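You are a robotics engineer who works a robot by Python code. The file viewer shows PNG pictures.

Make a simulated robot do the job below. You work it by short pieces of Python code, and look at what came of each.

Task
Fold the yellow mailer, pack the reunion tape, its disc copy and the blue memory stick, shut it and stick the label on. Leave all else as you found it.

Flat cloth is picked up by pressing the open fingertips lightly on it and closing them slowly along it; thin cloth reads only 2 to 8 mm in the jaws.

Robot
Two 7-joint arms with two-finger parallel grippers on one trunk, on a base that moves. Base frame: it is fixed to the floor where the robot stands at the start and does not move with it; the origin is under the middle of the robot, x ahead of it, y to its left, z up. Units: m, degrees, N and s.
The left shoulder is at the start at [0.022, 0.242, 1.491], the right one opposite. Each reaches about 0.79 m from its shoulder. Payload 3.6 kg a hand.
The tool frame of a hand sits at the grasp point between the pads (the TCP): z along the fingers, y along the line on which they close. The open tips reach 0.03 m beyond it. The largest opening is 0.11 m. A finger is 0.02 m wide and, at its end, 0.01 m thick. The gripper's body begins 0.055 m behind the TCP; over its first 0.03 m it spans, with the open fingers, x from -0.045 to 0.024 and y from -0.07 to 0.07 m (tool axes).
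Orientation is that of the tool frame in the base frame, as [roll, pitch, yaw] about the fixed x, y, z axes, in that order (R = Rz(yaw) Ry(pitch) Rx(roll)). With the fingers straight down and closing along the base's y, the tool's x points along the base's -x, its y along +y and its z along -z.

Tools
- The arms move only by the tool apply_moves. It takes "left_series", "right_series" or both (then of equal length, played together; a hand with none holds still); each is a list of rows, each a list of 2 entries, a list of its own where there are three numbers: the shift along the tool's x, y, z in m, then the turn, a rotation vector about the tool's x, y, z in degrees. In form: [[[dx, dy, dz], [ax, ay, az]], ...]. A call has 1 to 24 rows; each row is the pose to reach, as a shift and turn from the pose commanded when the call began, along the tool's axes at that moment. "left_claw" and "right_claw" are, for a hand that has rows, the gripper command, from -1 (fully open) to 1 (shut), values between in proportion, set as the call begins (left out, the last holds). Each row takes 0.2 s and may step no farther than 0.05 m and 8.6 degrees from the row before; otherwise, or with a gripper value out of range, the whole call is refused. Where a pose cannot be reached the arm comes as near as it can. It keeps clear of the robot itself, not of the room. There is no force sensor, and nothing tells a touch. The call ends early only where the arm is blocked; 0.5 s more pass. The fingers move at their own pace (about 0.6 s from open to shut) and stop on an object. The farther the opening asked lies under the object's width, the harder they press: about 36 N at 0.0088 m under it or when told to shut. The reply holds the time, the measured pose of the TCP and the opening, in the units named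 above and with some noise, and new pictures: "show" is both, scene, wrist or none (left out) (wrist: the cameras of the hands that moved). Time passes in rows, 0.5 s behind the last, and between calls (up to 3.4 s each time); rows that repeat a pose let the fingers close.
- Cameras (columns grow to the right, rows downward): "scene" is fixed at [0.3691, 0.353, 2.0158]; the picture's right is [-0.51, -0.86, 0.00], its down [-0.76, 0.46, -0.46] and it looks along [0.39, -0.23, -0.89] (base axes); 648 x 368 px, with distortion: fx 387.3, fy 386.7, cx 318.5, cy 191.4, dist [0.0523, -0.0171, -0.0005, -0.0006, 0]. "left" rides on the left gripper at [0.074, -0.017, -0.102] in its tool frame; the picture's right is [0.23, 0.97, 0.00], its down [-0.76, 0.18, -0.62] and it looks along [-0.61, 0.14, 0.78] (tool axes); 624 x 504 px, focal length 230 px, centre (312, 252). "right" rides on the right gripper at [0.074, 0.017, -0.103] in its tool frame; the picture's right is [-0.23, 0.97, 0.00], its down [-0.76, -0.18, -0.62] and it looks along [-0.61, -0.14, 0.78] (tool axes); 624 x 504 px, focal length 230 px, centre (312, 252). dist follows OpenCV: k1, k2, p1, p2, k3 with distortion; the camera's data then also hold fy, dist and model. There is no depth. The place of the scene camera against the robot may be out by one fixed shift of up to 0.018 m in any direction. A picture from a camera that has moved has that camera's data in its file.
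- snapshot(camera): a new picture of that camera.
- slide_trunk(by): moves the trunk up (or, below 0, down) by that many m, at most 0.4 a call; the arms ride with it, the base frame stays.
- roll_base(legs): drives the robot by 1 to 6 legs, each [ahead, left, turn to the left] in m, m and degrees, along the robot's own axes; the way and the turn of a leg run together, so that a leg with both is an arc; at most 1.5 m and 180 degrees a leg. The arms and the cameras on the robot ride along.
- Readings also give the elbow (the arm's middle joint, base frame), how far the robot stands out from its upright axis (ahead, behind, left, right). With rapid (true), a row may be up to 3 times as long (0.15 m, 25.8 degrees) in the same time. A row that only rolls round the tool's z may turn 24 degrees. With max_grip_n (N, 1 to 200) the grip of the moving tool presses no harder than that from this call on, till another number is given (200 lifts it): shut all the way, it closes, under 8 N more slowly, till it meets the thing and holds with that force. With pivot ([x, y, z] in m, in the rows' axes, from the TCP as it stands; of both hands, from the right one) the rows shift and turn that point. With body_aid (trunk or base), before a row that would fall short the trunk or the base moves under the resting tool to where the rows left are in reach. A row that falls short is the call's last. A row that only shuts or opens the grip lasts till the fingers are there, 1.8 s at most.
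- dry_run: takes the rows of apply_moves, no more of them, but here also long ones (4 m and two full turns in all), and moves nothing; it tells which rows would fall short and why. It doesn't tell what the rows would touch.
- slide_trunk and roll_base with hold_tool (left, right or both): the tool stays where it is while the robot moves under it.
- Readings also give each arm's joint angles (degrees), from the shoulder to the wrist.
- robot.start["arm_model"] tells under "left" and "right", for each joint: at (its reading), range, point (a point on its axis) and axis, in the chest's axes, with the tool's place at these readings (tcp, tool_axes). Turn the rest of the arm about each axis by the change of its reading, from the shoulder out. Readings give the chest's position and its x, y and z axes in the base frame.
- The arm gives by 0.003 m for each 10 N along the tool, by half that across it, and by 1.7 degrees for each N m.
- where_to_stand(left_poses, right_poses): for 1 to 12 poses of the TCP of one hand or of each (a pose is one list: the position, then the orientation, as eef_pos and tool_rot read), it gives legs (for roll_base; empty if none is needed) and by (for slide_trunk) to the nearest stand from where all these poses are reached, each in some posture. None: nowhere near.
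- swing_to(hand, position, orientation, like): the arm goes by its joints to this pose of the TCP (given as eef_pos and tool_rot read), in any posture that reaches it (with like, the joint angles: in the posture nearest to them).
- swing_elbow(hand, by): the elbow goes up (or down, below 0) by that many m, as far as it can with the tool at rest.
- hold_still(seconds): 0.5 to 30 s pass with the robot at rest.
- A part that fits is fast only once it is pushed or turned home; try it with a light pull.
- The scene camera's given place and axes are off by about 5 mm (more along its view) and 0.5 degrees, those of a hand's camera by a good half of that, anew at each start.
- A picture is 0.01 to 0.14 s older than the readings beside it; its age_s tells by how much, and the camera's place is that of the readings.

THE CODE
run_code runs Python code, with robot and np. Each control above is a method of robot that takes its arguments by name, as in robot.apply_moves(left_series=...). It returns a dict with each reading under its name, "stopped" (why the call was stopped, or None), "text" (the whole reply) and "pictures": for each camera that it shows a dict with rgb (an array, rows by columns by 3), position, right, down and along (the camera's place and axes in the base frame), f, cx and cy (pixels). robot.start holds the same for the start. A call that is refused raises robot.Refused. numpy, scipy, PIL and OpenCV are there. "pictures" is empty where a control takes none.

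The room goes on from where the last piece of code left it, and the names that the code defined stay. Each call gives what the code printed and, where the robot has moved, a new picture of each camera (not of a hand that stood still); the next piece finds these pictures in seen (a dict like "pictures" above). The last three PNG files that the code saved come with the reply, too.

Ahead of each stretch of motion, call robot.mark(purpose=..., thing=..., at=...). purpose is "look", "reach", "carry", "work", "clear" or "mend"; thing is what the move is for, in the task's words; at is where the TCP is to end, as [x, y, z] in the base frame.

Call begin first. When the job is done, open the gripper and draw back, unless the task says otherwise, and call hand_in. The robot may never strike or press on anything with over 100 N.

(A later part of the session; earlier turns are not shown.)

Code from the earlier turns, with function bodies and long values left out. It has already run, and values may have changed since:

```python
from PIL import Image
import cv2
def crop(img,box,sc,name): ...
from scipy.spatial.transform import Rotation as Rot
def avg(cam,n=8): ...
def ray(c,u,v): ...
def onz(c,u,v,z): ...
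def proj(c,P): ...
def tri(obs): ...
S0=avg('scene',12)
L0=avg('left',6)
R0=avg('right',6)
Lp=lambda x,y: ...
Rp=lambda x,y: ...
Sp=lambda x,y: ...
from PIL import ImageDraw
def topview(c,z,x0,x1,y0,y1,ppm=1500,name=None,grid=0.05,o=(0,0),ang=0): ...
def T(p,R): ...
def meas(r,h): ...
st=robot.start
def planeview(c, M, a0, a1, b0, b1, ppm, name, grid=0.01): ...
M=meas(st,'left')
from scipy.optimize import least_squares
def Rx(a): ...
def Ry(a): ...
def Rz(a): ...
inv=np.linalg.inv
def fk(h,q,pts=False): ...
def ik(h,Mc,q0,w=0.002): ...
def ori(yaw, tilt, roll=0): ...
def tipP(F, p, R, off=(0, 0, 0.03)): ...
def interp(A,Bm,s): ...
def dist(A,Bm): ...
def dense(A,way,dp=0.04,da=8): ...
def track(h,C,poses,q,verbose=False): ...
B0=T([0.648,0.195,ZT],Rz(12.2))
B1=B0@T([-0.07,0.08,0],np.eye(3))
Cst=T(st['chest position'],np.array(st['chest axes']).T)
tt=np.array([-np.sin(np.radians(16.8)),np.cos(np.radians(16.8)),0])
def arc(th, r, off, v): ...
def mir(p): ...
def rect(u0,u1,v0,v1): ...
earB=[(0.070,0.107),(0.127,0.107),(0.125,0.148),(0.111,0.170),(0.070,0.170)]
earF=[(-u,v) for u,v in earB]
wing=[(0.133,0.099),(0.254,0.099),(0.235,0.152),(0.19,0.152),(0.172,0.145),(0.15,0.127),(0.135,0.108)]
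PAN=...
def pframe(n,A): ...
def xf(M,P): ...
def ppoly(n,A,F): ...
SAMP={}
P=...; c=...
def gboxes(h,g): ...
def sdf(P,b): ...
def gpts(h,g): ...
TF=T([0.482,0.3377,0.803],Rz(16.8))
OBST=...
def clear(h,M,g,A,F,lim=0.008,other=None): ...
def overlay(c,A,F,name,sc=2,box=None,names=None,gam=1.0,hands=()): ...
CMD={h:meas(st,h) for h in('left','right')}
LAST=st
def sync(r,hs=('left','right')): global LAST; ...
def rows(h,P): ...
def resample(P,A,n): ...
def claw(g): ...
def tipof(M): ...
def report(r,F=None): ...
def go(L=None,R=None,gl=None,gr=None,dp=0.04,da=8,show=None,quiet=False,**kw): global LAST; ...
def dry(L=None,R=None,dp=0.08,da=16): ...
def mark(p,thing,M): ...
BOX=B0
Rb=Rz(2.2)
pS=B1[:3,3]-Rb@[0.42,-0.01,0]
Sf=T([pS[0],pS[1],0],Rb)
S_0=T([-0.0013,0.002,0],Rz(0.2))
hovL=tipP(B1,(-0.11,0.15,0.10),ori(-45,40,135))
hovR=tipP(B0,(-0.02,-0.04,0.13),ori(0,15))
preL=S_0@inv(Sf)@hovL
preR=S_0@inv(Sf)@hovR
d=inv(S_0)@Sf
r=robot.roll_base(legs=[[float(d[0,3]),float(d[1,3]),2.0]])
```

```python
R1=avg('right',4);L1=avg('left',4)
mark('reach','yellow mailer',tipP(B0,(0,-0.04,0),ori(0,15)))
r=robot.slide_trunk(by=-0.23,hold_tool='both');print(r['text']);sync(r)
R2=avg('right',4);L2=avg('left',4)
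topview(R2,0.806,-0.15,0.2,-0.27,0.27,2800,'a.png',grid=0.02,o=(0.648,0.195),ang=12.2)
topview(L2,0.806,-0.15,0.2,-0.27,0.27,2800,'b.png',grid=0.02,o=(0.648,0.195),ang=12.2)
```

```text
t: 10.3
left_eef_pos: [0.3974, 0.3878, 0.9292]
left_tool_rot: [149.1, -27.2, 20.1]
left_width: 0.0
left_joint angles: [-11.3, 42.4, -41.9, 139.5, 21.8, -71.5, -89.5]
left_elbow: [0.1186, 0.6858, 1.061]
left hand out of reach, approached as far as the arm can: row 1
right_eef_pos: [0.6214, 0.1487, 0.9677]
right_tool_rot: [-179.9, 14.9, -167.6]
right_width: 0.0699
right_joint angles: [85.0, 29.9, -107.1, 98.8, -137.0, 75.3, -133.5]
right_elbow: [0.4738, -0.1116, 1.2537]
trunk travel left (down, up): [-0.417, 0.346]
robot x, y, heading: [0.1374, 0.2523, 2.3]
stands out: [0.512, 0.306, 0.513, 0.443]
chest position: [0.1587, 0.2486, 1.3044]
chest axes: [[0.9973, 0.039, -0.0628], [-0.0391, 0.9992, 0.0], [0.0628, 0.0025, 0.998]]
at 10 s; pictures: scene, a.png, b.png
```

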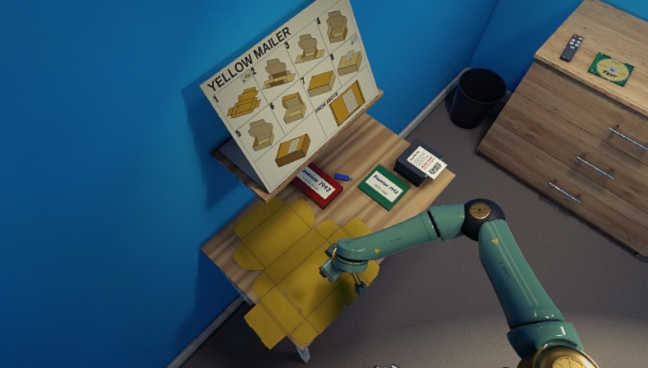

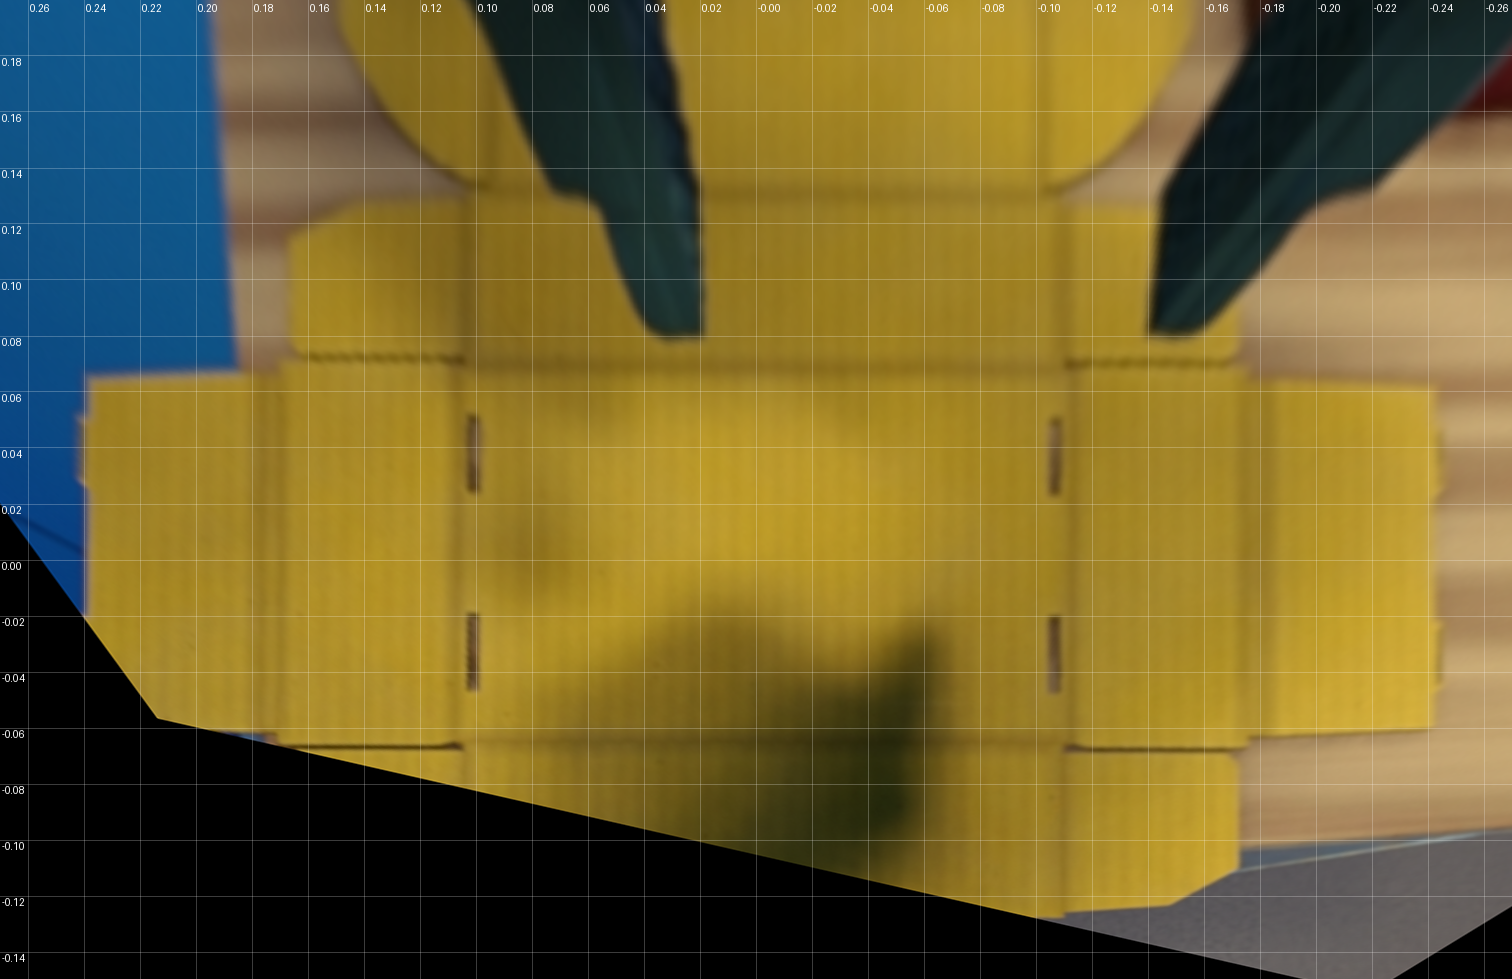

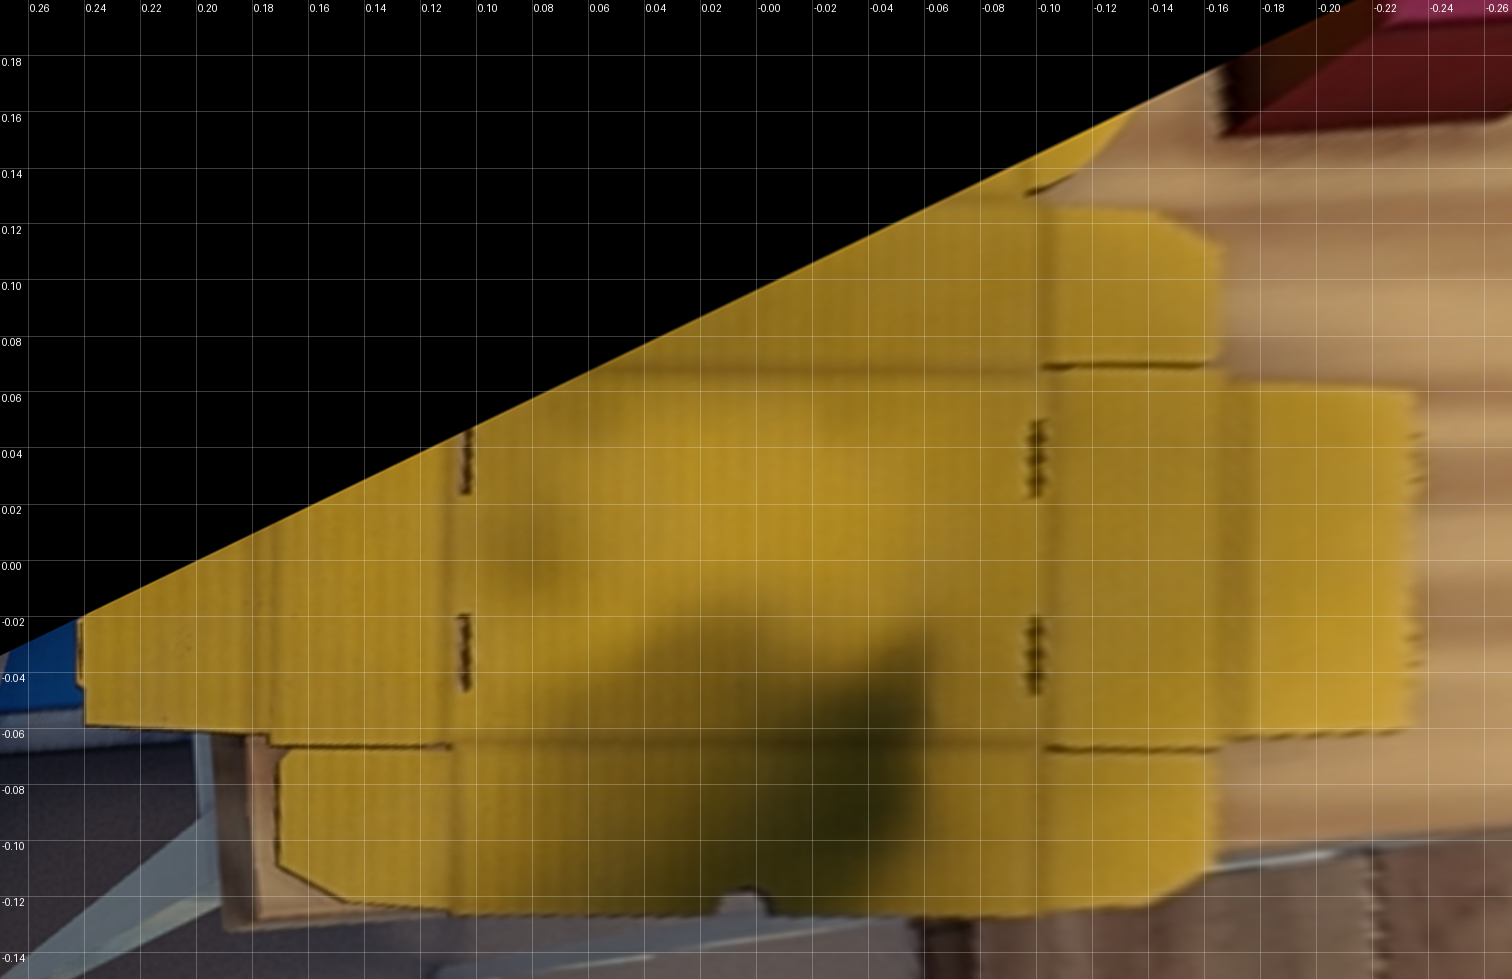

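```python
mark('reach','yellow mailer',tipP(B0,(0,-0.048,-0.002),ori(0,15)))
r=go(R=[tipP(B0,(0,-0.048,0.025),ori(0,15))],dp=0.035)
R3=avg('right',3)
r=go(R=[tipP(B0,(0,-0.048,-0.002),ori(0,15))],dp=0.01)
R4=avg('right',3)
```

```text
left tip [-0.1905  0.2277  0.0999] err mm [-0.1 -0.1 -0.4] deg 0.1 w 0.0 q [-11.  42. -42. 140.  22. -72. -90.] elb t 0.62 z 1.06
right tip [-0.0008 -0.0478  0.0238] err mm [-0.8  0.2 -1.2] deg 0.3 w 0.0699 q [  73.   22. -108.   77. -136.   62. -137.] elb t -0.21 z 1.19
t 11.6 stopped None
left tip [-0.1911  0.2279  0.1006] err mm [-0.7  0.1  0.3] deg 0.0 w 0.0 q [-11.  42. -42. 139.  22. -71. -90.] elb t 0.62 z 1.06
right tip [-0.0014 -0.0478  0.0003] err mm [-1.4  0.2  2.3] deg 0.2 w 0.0699 q [  70.   21. -108.   72. -136.   59. -138.] elb t -0.20 z 1.17
t 12.5 stopped None
at 13 s; pictures: scene, right
```

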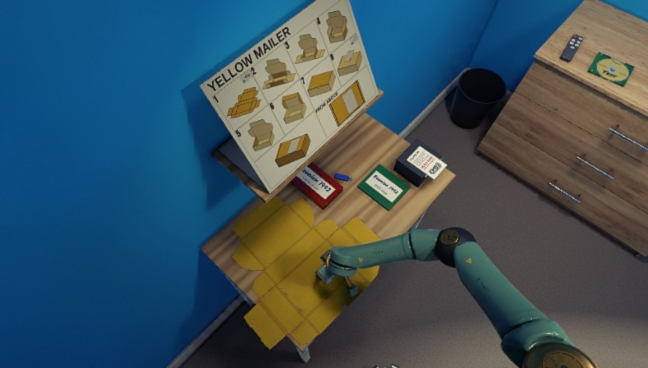

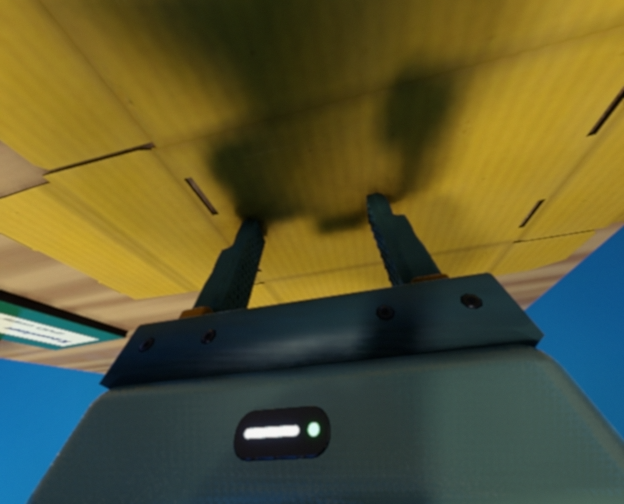

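```python
def rectify(c,F,u0,u1,v0,v1,ppm=4000):
    H=int((u1-u0)*ppm);W=int((v1-v0)*ppm)
    U,V=np.meshgrid(u0+(np.arange(H)+.5)/ppm,v0+(np.arange(W)+.5)/ppm,indexing='ij')
    P=xf(F,np.c_[U.ravel(),V.ravel(),np.zeros(U.size)]);uv=proj(c,P).astype(np.float32)
    return cv2.remap(c['rgb'],uv[:,0].reshape(H,W),uv[:,1].reshape(H,W),cv2.INTER_CUBIC),U,V
Bt=T([0.648,0.195,0.8045],Rz(12.2))
OBS=[];tiles=[]
for nm,c in dict(R1=R1,R2=R2,R3=R3,R4=R4,L1=L1,L2=L2).items():
    row=[]
    for su,sv in((1,1),(-1,1),(1,-1),(-1,-1)):
        im,U,V=rectify(c,Bt,su*.035-.024,su*.035+.024,sv*.1035-.012,sv*.1035+.012);row.append(im)
        f=im.astype(float);y=(f[...,0]+f[...,1])/2-f[...,2];bg=np.median(y,axis=0,keepdims=True)*0+np.median(y)
        wgt=np.clip(0.72-y/bg,0,None)
        if (im.sum(2)==0).mean()>0.02 or wgt.sum()<20: continue
        m=wgt>0.25*wgt.max();prof=m.any(1);us=U[:,0][prof]
        u=(us.min()+us.max())/2;v=(V*m).sum()/m.sum()
        print(nm,su,sv,'%.4f %.4f len %.4f'%(u,v,np.ptp(us)))
        if 0.024<np.ptp(us)<0.032: OBS.append((nm,c,su,sv,proj(c,xf(Bt,[u,v,0]))[0]))
    tiles.append(np.vstack(row))
Image.fromarray(np.hstack(tiles)).save('a.png')
M=meas(st,'right'); P=np.eye(4);P[:3,0]=M[:3,1];P[:3,1]=M[:3,2];P[:3,3]=M[:3,3]+0.01*M[:3,0]
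c=dict(R0);c['rgb']=np.clip((R0['rgb']/255.)**0.6*255,0,255).astype(np.uint8)
planeview(c,P,-0.09,0.09,-0.06,0.04,8000,'b.png',0.005)
M=meas(st,'left'); P=np.eye(4);P[:3,0]=M[:3,1];P[:3,1]=M[:3,2];P[:3,3]=M[:3,3]+0.01*M[:3,0]
c=dict(L0);c['rgb']=np.clip((L0['rgb']/255.)**0.6*255,0,255).astype(np.uint8)
planeview(c,P,-0.09,0.09,-0.06,0.04,8000,'c.png',0.005)
```

```text
R1 1 1 0.0389 0.1011 len 0.0255
R1 -1 1 -0.0321 0.1012 len 0.0265
R1 1 -1 0.0379 -0.1071 len 0.0245
R1 -1 -1 -0.0331 -0.1069 len 0.0265
R2 1 1 0.0390 0.1015 len 0.0253
R2 -1 1 -0.0323 0.1018 len 0.0268
R2 1 -1 0.0375 -0.1074 len 0.0248
R2 -1 -1 -0.0335 -0.1071 len 0.0267
R3 1 1 0.0393 0.1006 len 0.0263
R3 1 -1 0.0371 -0.1083 len 0.0435
R3 -1 -1 -0.0329 -0.1082 len 0.0270
R4 1 1 0.0384 0.1013 len 0.0260
code14:14: RuntimeWarning: divide by zero encountered in divide
  wgt=np.clip(0.72-y/bg,0,None)
code14:14: RuntimeWarning: invalid value encountered in divide
  wgt=np.clip(0.72-y/bg,0,None)
Traceback (most recent call last):
  File "code14", line 17, in <module>
    u=(us.min()+us.max())/2;v=(V*m).sum()/m.sum()
       ~~~~~~^^
ValueError: zero-size array to reduction operation minimum which has no identity
at 13 s; pictures: none, as the robot has not moved
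```

```python
OBS=[];tiles=[]
for nm,c in dict(R1=R1,R2=R2,R3=R3,R4=R4,L1=L1,L2=L2).items():
    row=[]
    for su,sv in((1,1),(-1,1),(1,-1),(-1,-1)):
        v0=sv*.1035+(-0.003 if nm[0]=='R' else 0.001)
        im,U,V=rectify(c,Bt,su*.035+.003-.022,su*.035+.003+.022,v0-.00801,v0+.00801);row.append(im[:175,:64])
        if (im.sum(2)==0).mean()>0.02: continue
        f=im.astype(float);y=(f[...,0]+f[...,1])/2-f[...,2];bg=np.median(y)
        wgt=np.clip(0.72-y/bg,0,None)
        if wgt.sum()<20: continue
        m=wgt>0.25*wgt.max();prof=m.any(1);us=U[:,0][prof]
        u=(us.min()+us.max())/2;v=(V*m).sum()/m.sum()
        print(nm,su,sv,'%.4f %.4f len %.4f'%(u,v,np.ptp(us)))
        if 0.024<np.ptp(us)<0.032: OBS.append((nm,c,su,sv,proj(c,xf(Bt,[u,v,0]))[0]))
    tiles.append(np.vstack(row))
Image.fromarray(np.hstack(tiles)).save('a.png')
for h,c0,nm in(('right',R0,'b.png'),('left',L0,'c.png')):
    M=meas(st,h); P=np.eye(4);P[:3,0]=M[:3,1];P[:3,1]=M[:3,2];P[:3,3]=M[:3,3]+0.01*M[:3,0]
    c=dict(c0);c['rgb']=np.clip((c0['rgb']/255.)**0.6*255,0,255).astype(np.uint8)
    planeview(c,P,-0.09,0.09,-0.06,0.04,8000,nm,0.005)
```

```text
R1 1 1 0.0388 0.1011 len 0.0248
R1 -1 1 -0.0321 0.1013 len 0.0265
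R1 1 -1 0.0378 -0.1071 len 0.0238
R1 -1 -1 -0.0331 -0.1069 len 0.0260
R2 1 1 0.0389 0.1015 len 0.0250
R2 -1 1 -0.0323 0.1018 len 0.0268
R2 1 -1 0.0375 -0.1074 len 0.0238
R2 -1 -1 -0.0335 -0.1071 len 0.0263
R3 1 1 0.0393 0.1006 len 0.0257
R3 -1 1 -0.0363 0.1009 len 0.0352
R3 1 -1 0.0380 -0.1033 len 0.0437
R3 -1 -1 -0.0329 -0.1082 len 0.0270
R4 1 1 0.0384 0.1013 len 0.0260
R4 1 -1 0.0456 -0.1043 len 0.0285
R4 -1 -1 -0.0338 -0.1071 len 0.0268
L1 -1 1 -0.0326 0.1038 len 0.0260
L2 -1 1 -0.0319 0.1031 len 0.0260
at 13 s; pictures: a.png, b.png, c.png
```

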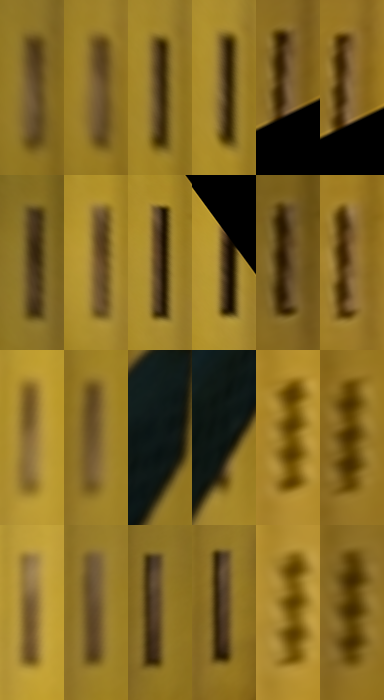

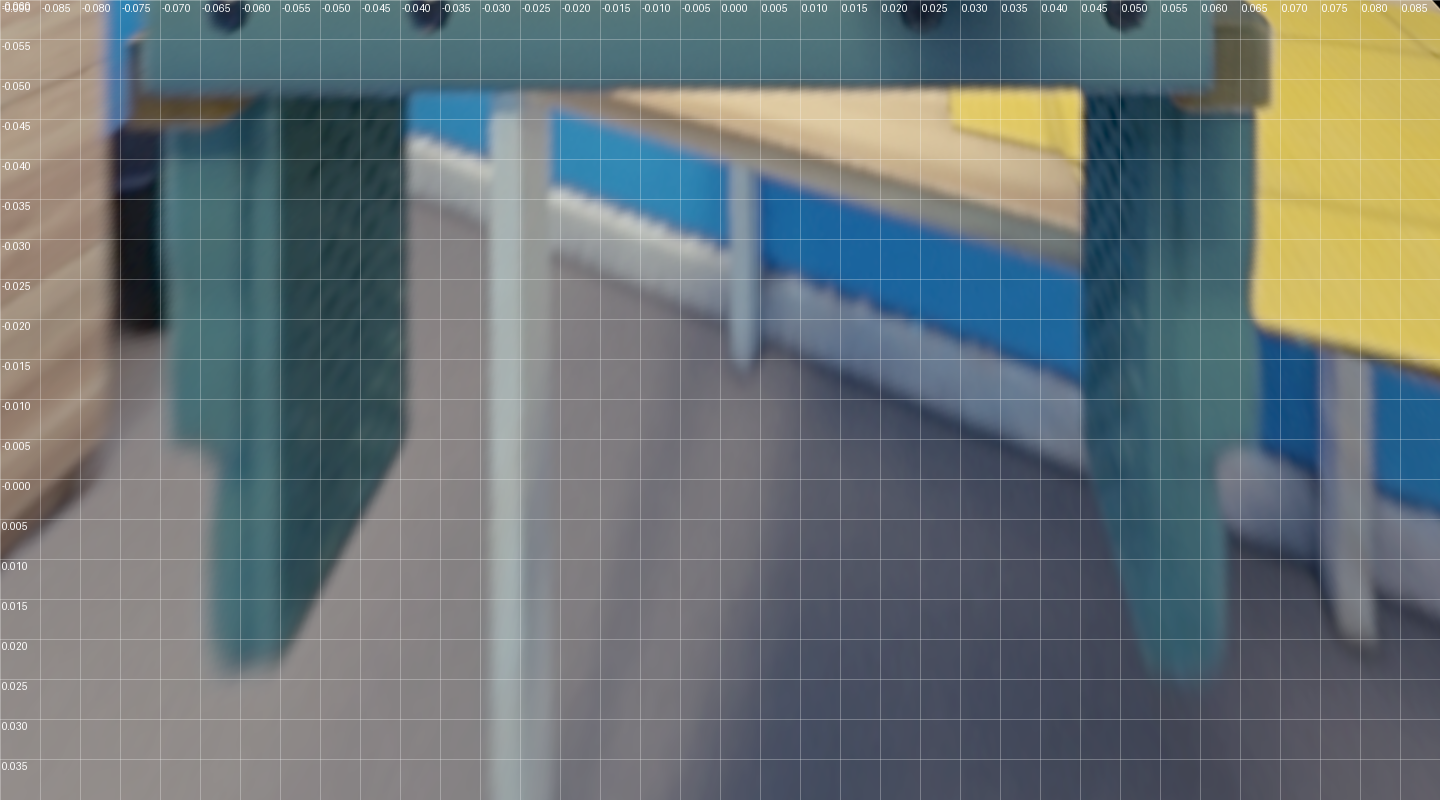

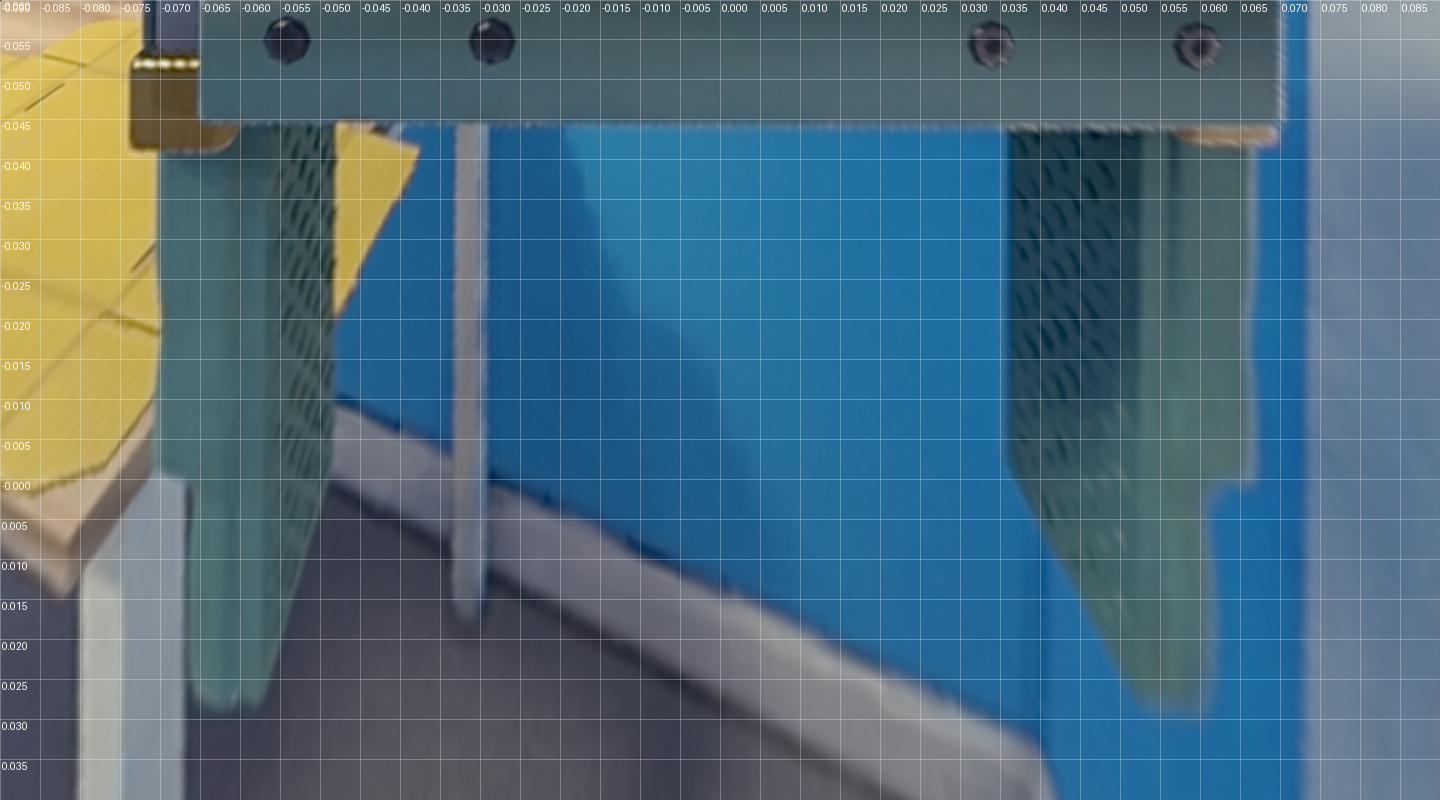

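```python
def corr(c,x):
    q=dict(c);R=np.c_[c['right'],c['down'],c['along']];q['position']=c['position']+R@x[:3]
    R2=R@Rot.from_rotvec(x[3:6]).as_matrix();q['right'],q['down'],q['along']=R2.T;return q
FO={'right':[(-0.0685,-0.0043),(0.0675,-0.0043),(-0.0595,0.0238),(0.058,0.026),(-0.0615,-0.0587),(-0.0365,-0.0586),(0.0245,-0.0584),(0.0505,-0.0584)],
    'left':[(-0.0705,-0.001),(0.0668,0.0005),(-0.0617,0.029),(0.0565,0.0295),(-0.0542,-0.0548),(-0.0285,-0.0548),(0.034,-0.0542),(0.0595,-0.054)]}
C0={'right':R0,'left':L0}
FP={h:proj(C0[h],xf(meas(st,h),[(0.01,y,z) for y,z in FO[h]])) for h in FO}
SO=[(R1,1,1,.0388,.1011),(R1,-1,1,-.0321,.1013),(R1,1,-1,.0378,-.1071),(R1,-1,-1,-.0331,-.1069),(R2,1,1,.0389,.1015),(R2,-1,1,-.0323,.1018),(R2,1,-1,.0375,-.1074),(R2,-1,-1,-.0335,-.1071),(R3,1,1,.0393,.1006),(R3,-1,-1,-.0329,-.1082),(R4,1,1,.0384,.1013),(R4,-1,-1,-.0338,-.1071)]
SO=[('right',)+o for o in SO]+[('left',L1,-1,1,-.0326,.1038),('left',L2,-1,1,-.0319,.1031),('left',L1,1,-1,.0378,-.1015),('left',L2,1,-1,.0378,-.1015),('left',L1,-1,-1,-.0335,-.1012),('left',L2,-1,-1,-.033,-.1005)]
def res(p):
    X={'right':p[:6],'left':p[6:12]};F=T([0.648+p[12],0.195+p[13],0.8043+p[14]],Rz(12.2+p[15]));su0,sv0=0.0355+p[16],0.104+p[17];g=p[18:]
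    pts=[(0.01+g[7],-0.069-g[0],g[1]),(0.01+g[7],0.069+g[0],g[1]),(0.008+g[8],-0.0595,0.0295+g[2]),(0.008+g[8],0.0595,0.0295+g[2])]+[(0.024+g[3],y,-0.062+g[4]) for y in(-0.045-g[5],-0.025-g[6],0.025+g[6],0.045+g[5])]
    out=[]
    for h in X:
        out+=list(((proj(corr(C0[h],X[h]),xf(meas(st,h),pts))-FP[h])/0.8).ravel());out+=list(X[h][:3]/0.0025)+list(X[h][3:]/0.005)
    for h,c,su,sv,u,v in SO:
        out+=list((proj(corr(c,X[h]),xf(F,[su*su0,sv*sv0,0]))-proj(c,xf(Bt,[u,v,0])))[0]/0.6)
    out+=[p[14]/0.001,g[2]/0.0007,g[3]/0.001,g[7]/0.001,g[8]/0.001]
    return np.array(out)
s=least_squares(res,np.zeros(27),x_scale=0.002);p=s.x
print('rms',np.sqrt((s.fun**2).mean()));print('R',p[:3],np.degrees(p[3:6]));print('L',p[6:9],np.degrees(p[9:12]));print('blank',p[12:18]);print('grip',p[18:])
CAL={'right':p[:6].copy(),'left':p[6:12].copy()}
def look(cam,n=4):
    c=avg(cam,n);return corr(c,CAL[cam]) if cam in CAL else c
ZT=0.8043+p[14]
B0=T([0.648+p[12],0.195+p[13],ZT],Rz(12.2+p[15]));BOX=B0;print(B0)
print(xf(inv(B0),tipof(CMD['right'])))
B1=B0@T([-0.068,0.08,0],np.eye(3))
print('table corner in B1',xf(inv(B1),TF[:3,3]))
dry(R=[B1@inv(B0)@CMD['right']])
print(clear('right',B1@inv(B0)@CMD['right'],0.07,{},B1,other=('left',CMD['left'],0)))
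```

```text
rms 0.6887477397502216
R [ 0.0014 -0.0012  0.0011] [ 0.0567 -0.2347  0.058 ]
L [ 0.0024  0.0013 -0.0006] [-0.1064 -0.1276  0.1368]
blank [ 0.0024 -0.0023 -0.     -0.408  -0.0001 -0.0007]
grip [-0.0003 -0.0016 -0.0006 -0.0002 -0.0045 -0.0009 -0.0009 -0.0004  0.0011]
[[ 0.9789 -0.2044  0.      0.6504]
 [ 0.2044  0.9789  0.      0.1927]
 [ 0.      0.      1.      0.8043]
 [ 0.      0.      0.      1.    ]]
[[-0.0016 -0.0453 -0.0003]]
table corner in B1 [[-0.0673  0.0963 -0.0013]]
2 rows: every row is in reach
['base/tip- -2', 'table/tip+ -2']
at 13 s; pictures: scene
```

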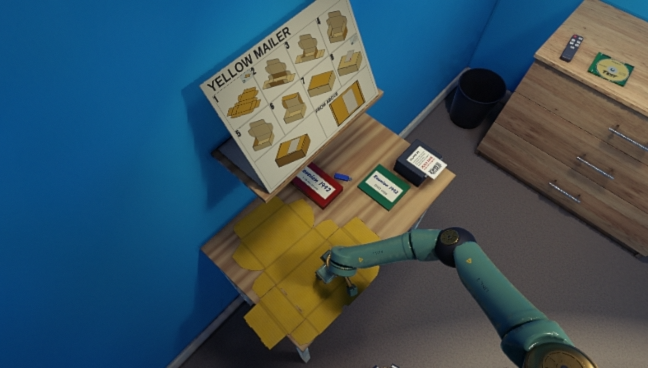

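```python
holdR=tipP(B1,(-0.001,-0.045,-0.001),ori(0.4,15))
mark('carry','yellow mailer',holdR)
r=go(R=[holdR],dp=0.018)
BOX=B1
cR=look('right');cL=look('left');cS=look('scene')
overlay(cR,{},B1,'a.png',2);overlay(cL,{},B1,'b.png',2);overlay(cS,{},B1,'c.png',4,(170,150,450,368))
```

```text
left tip [-0.1959  0.2289  0.1016] err mm [-1.9 -0.2 -0.4] deg 0.0 w 0.0 q [-11.  42. -42. 139.  22. -71. -90.] elb t 0.62 z 1.06
right tip [-0.0646  0.0342  0.0011] err mm [ 4.4 -0.8  2.1] deg 0.5 w 0.0701 q [  69.   16. -112.   86. -150.   68. -119.] elb t -0.17 z 1.16
t 14.2 stopped None
at 14 s; pictures: scene, right, a.png, b.png, c.png
```

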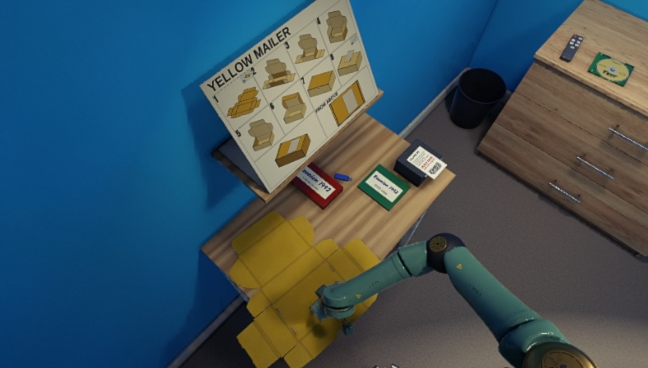

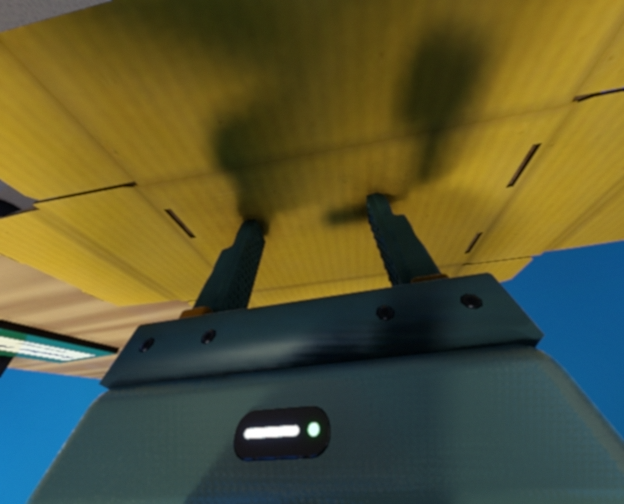

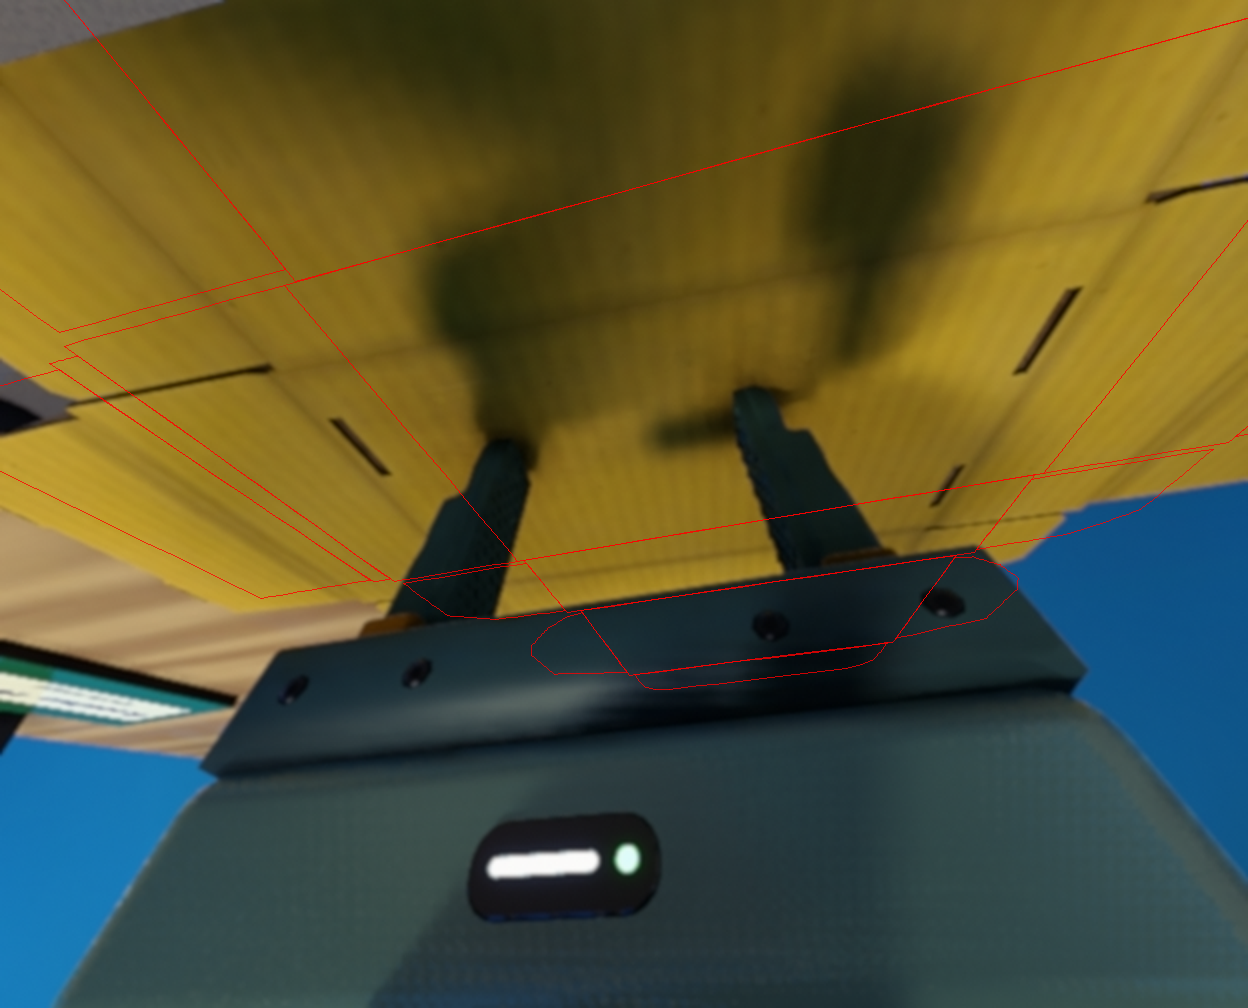

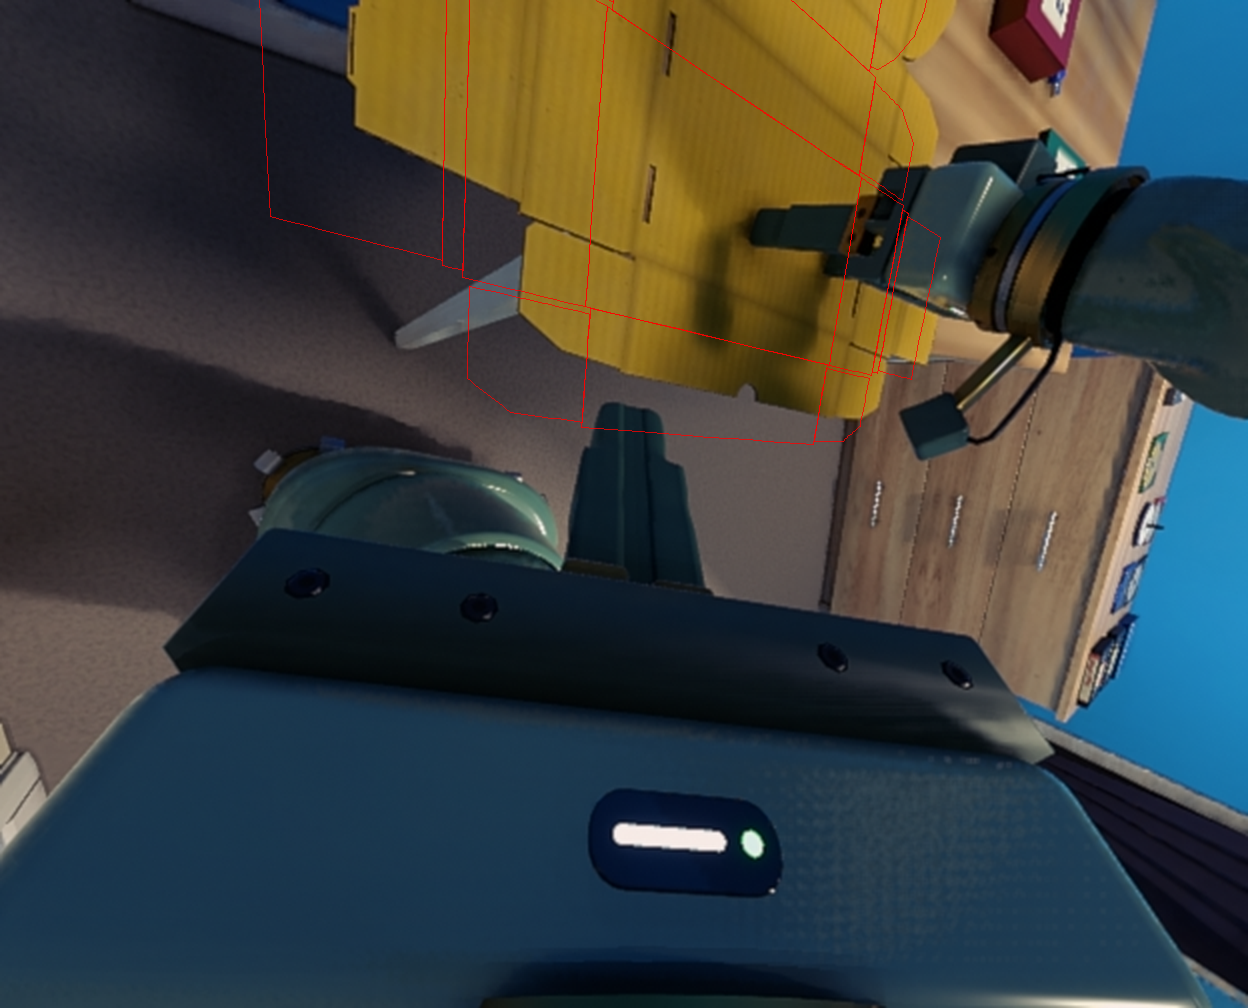

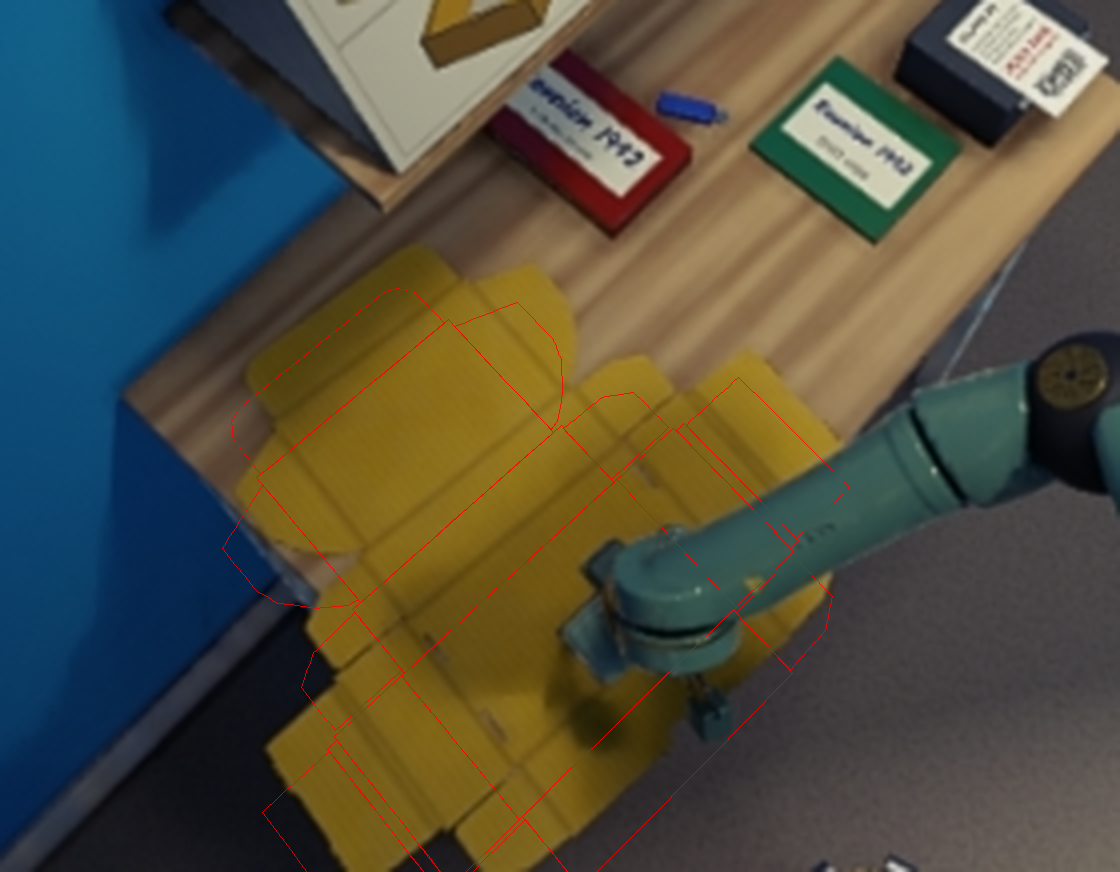

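```python
def fitbox(obs,F0,A0,free=(),pose=True,verbose=True):
    # obs: (camera, px, py, panel, u, v)
    def mk(p):
        F=F0@T([p[0],p[1],0],Rz(p[2])) if pose else F0;A=dict(A0)
        for k,n in enumerate(free): A[n]=p[3+k]
        return F,A
    def f(p):
        F,A=mk(p);o=[]
        for c,x,y,n,u,v in obs: o+=list(proj(c,xf(F@pframe(n,A),[u,v,0]))[0]-[x,y])
        return np.r_[o,p[:2]*5,p[2]*0.01]
    s=least_squares(f,np.r_[0,0,0,[A0.get(n,0) for n in free]].astype(float),x_scale=np.r_[.01,.01,5,[5]*len(free)]);F,A=mk(s.x)
    if verbose: print('shift',s.x[:3],{n:round(float(A[n]),1) for n in free},'res',np.round(s.fun[:-3],1))
    return F,A
def ob(c,sc,pts,o=(0,0)): return [(c,o[0]+x/sc-.5,o[1]+y/sc-.5,n,u,v) for x,y,n,u,v in pts]
SV=0.1033;SA,SB=0.022,0.049
o=ob(cR,2,[(335,420,'base',-SB,-SV),(386,473,'base',-SA,-SV),(1077,289,'base',-SB,SV),(1019,373,'base',-SA,SV),(961,466,'base',SA,SV),(935,505,'base',SB,SV)])+ob(cL,2,[(672,13,'base',SB,SV),(669,75,'base',SA,SV),(652,166,'base',-SA,SV),(648,222,'base',-SB,SV)])
B2,_=fitbox(o,B1,{});BOX=B2
print('tips',xf(inv(B2),tipof(meas(LAST,'right'))),'table corners',xf(inv(B2)@TF,[[0,0,0],[0.3,0,0],[0,-0.3,0]]))
```

```text
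shift [ 0.0256 -0.0272 -3.2046] {} res [-0.2 -0.5  0.2  1.3 -0.7  0.8  0.8  1.  -0.6  0.9 -0.8  1.7 -0.7  2.1 -3.2  0.7 -0.9  1.4 -2.6  0.4]
tips [[-0.0211 -0.0199  0.0011]] table corners [[-0.0997  0.1181 -0.0013]
 [ 0.1973  0.161  -0.0013]
 [-0.0568 -0.1788 -0.0013]]
at 14 s; pictures: none, as the robot has not moved
```

```python
cur=xf(inv(B2),tipof(CMD['right']))[0]
P1=tipP(B2,(0.014,-0.060,-0.0035),ori(2,12))
P2=tipP(B2,(0.014-0.020,-0.060+0.042,-0.0035),ori(4,12))
mark('mend','yellow mailer',P2)
r=go(R=[tipP(B2,(cur[0]+0.006,cur[1]-0.004,0.012),ori(3,14)),tipP(B2,(0.012,-0.057,0.012),ori(2,12)),tipP(B2,(0.014,-0.060,0.003),ori(2,12)),P1],gr=0.056,dp=0.03)
r=go(R=[P2],dp=0.008)
cR=look('right');cL=look('left');cS=look('scene')
B3=B2@T([-0.02,0.042,0],np.eye(3))
overlay(cR,{},B3,'a.png',2);overlay(cL,{},B3,'b.png',2)
```

```text
left tip [-0.1633  0.1681  0.1021] err mm [-2.   0.5  0. ] deg 0.1 w 0.0 q [-11.  42. -42. 140.  22. -72. -90.] elb t 0.62 z 1.06
right tip [ 0.0122 -0.0568  0.0018] err mm [-1.8  3.2  5.3] deg 0.2 w 0.0556 q [  69.   18. -108.   76. -139.   65. -132.] elb t -0.18 z 1.17
t 15.5 stopped None
left tip [-0.1617  0.1677  0.1009] err mm [-0.4  0.1 -1.2] deg 0.1 w 0.0 q [-11.  42. -42. 140.  22. -72. -90.] elb t 0.62 z 1.06
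right tip [-0.0053 -0.0187  0.0004] err mm [ 0.7 -0.7  3.9] deg 0.5 w 0.0555 q [  69.   14. -110.   78. -142.   67. -127.] elb t -0.16 z 1.17
t 17.1 stopped None
at 17 s; pictures: scene, right, a.png, b.png
```

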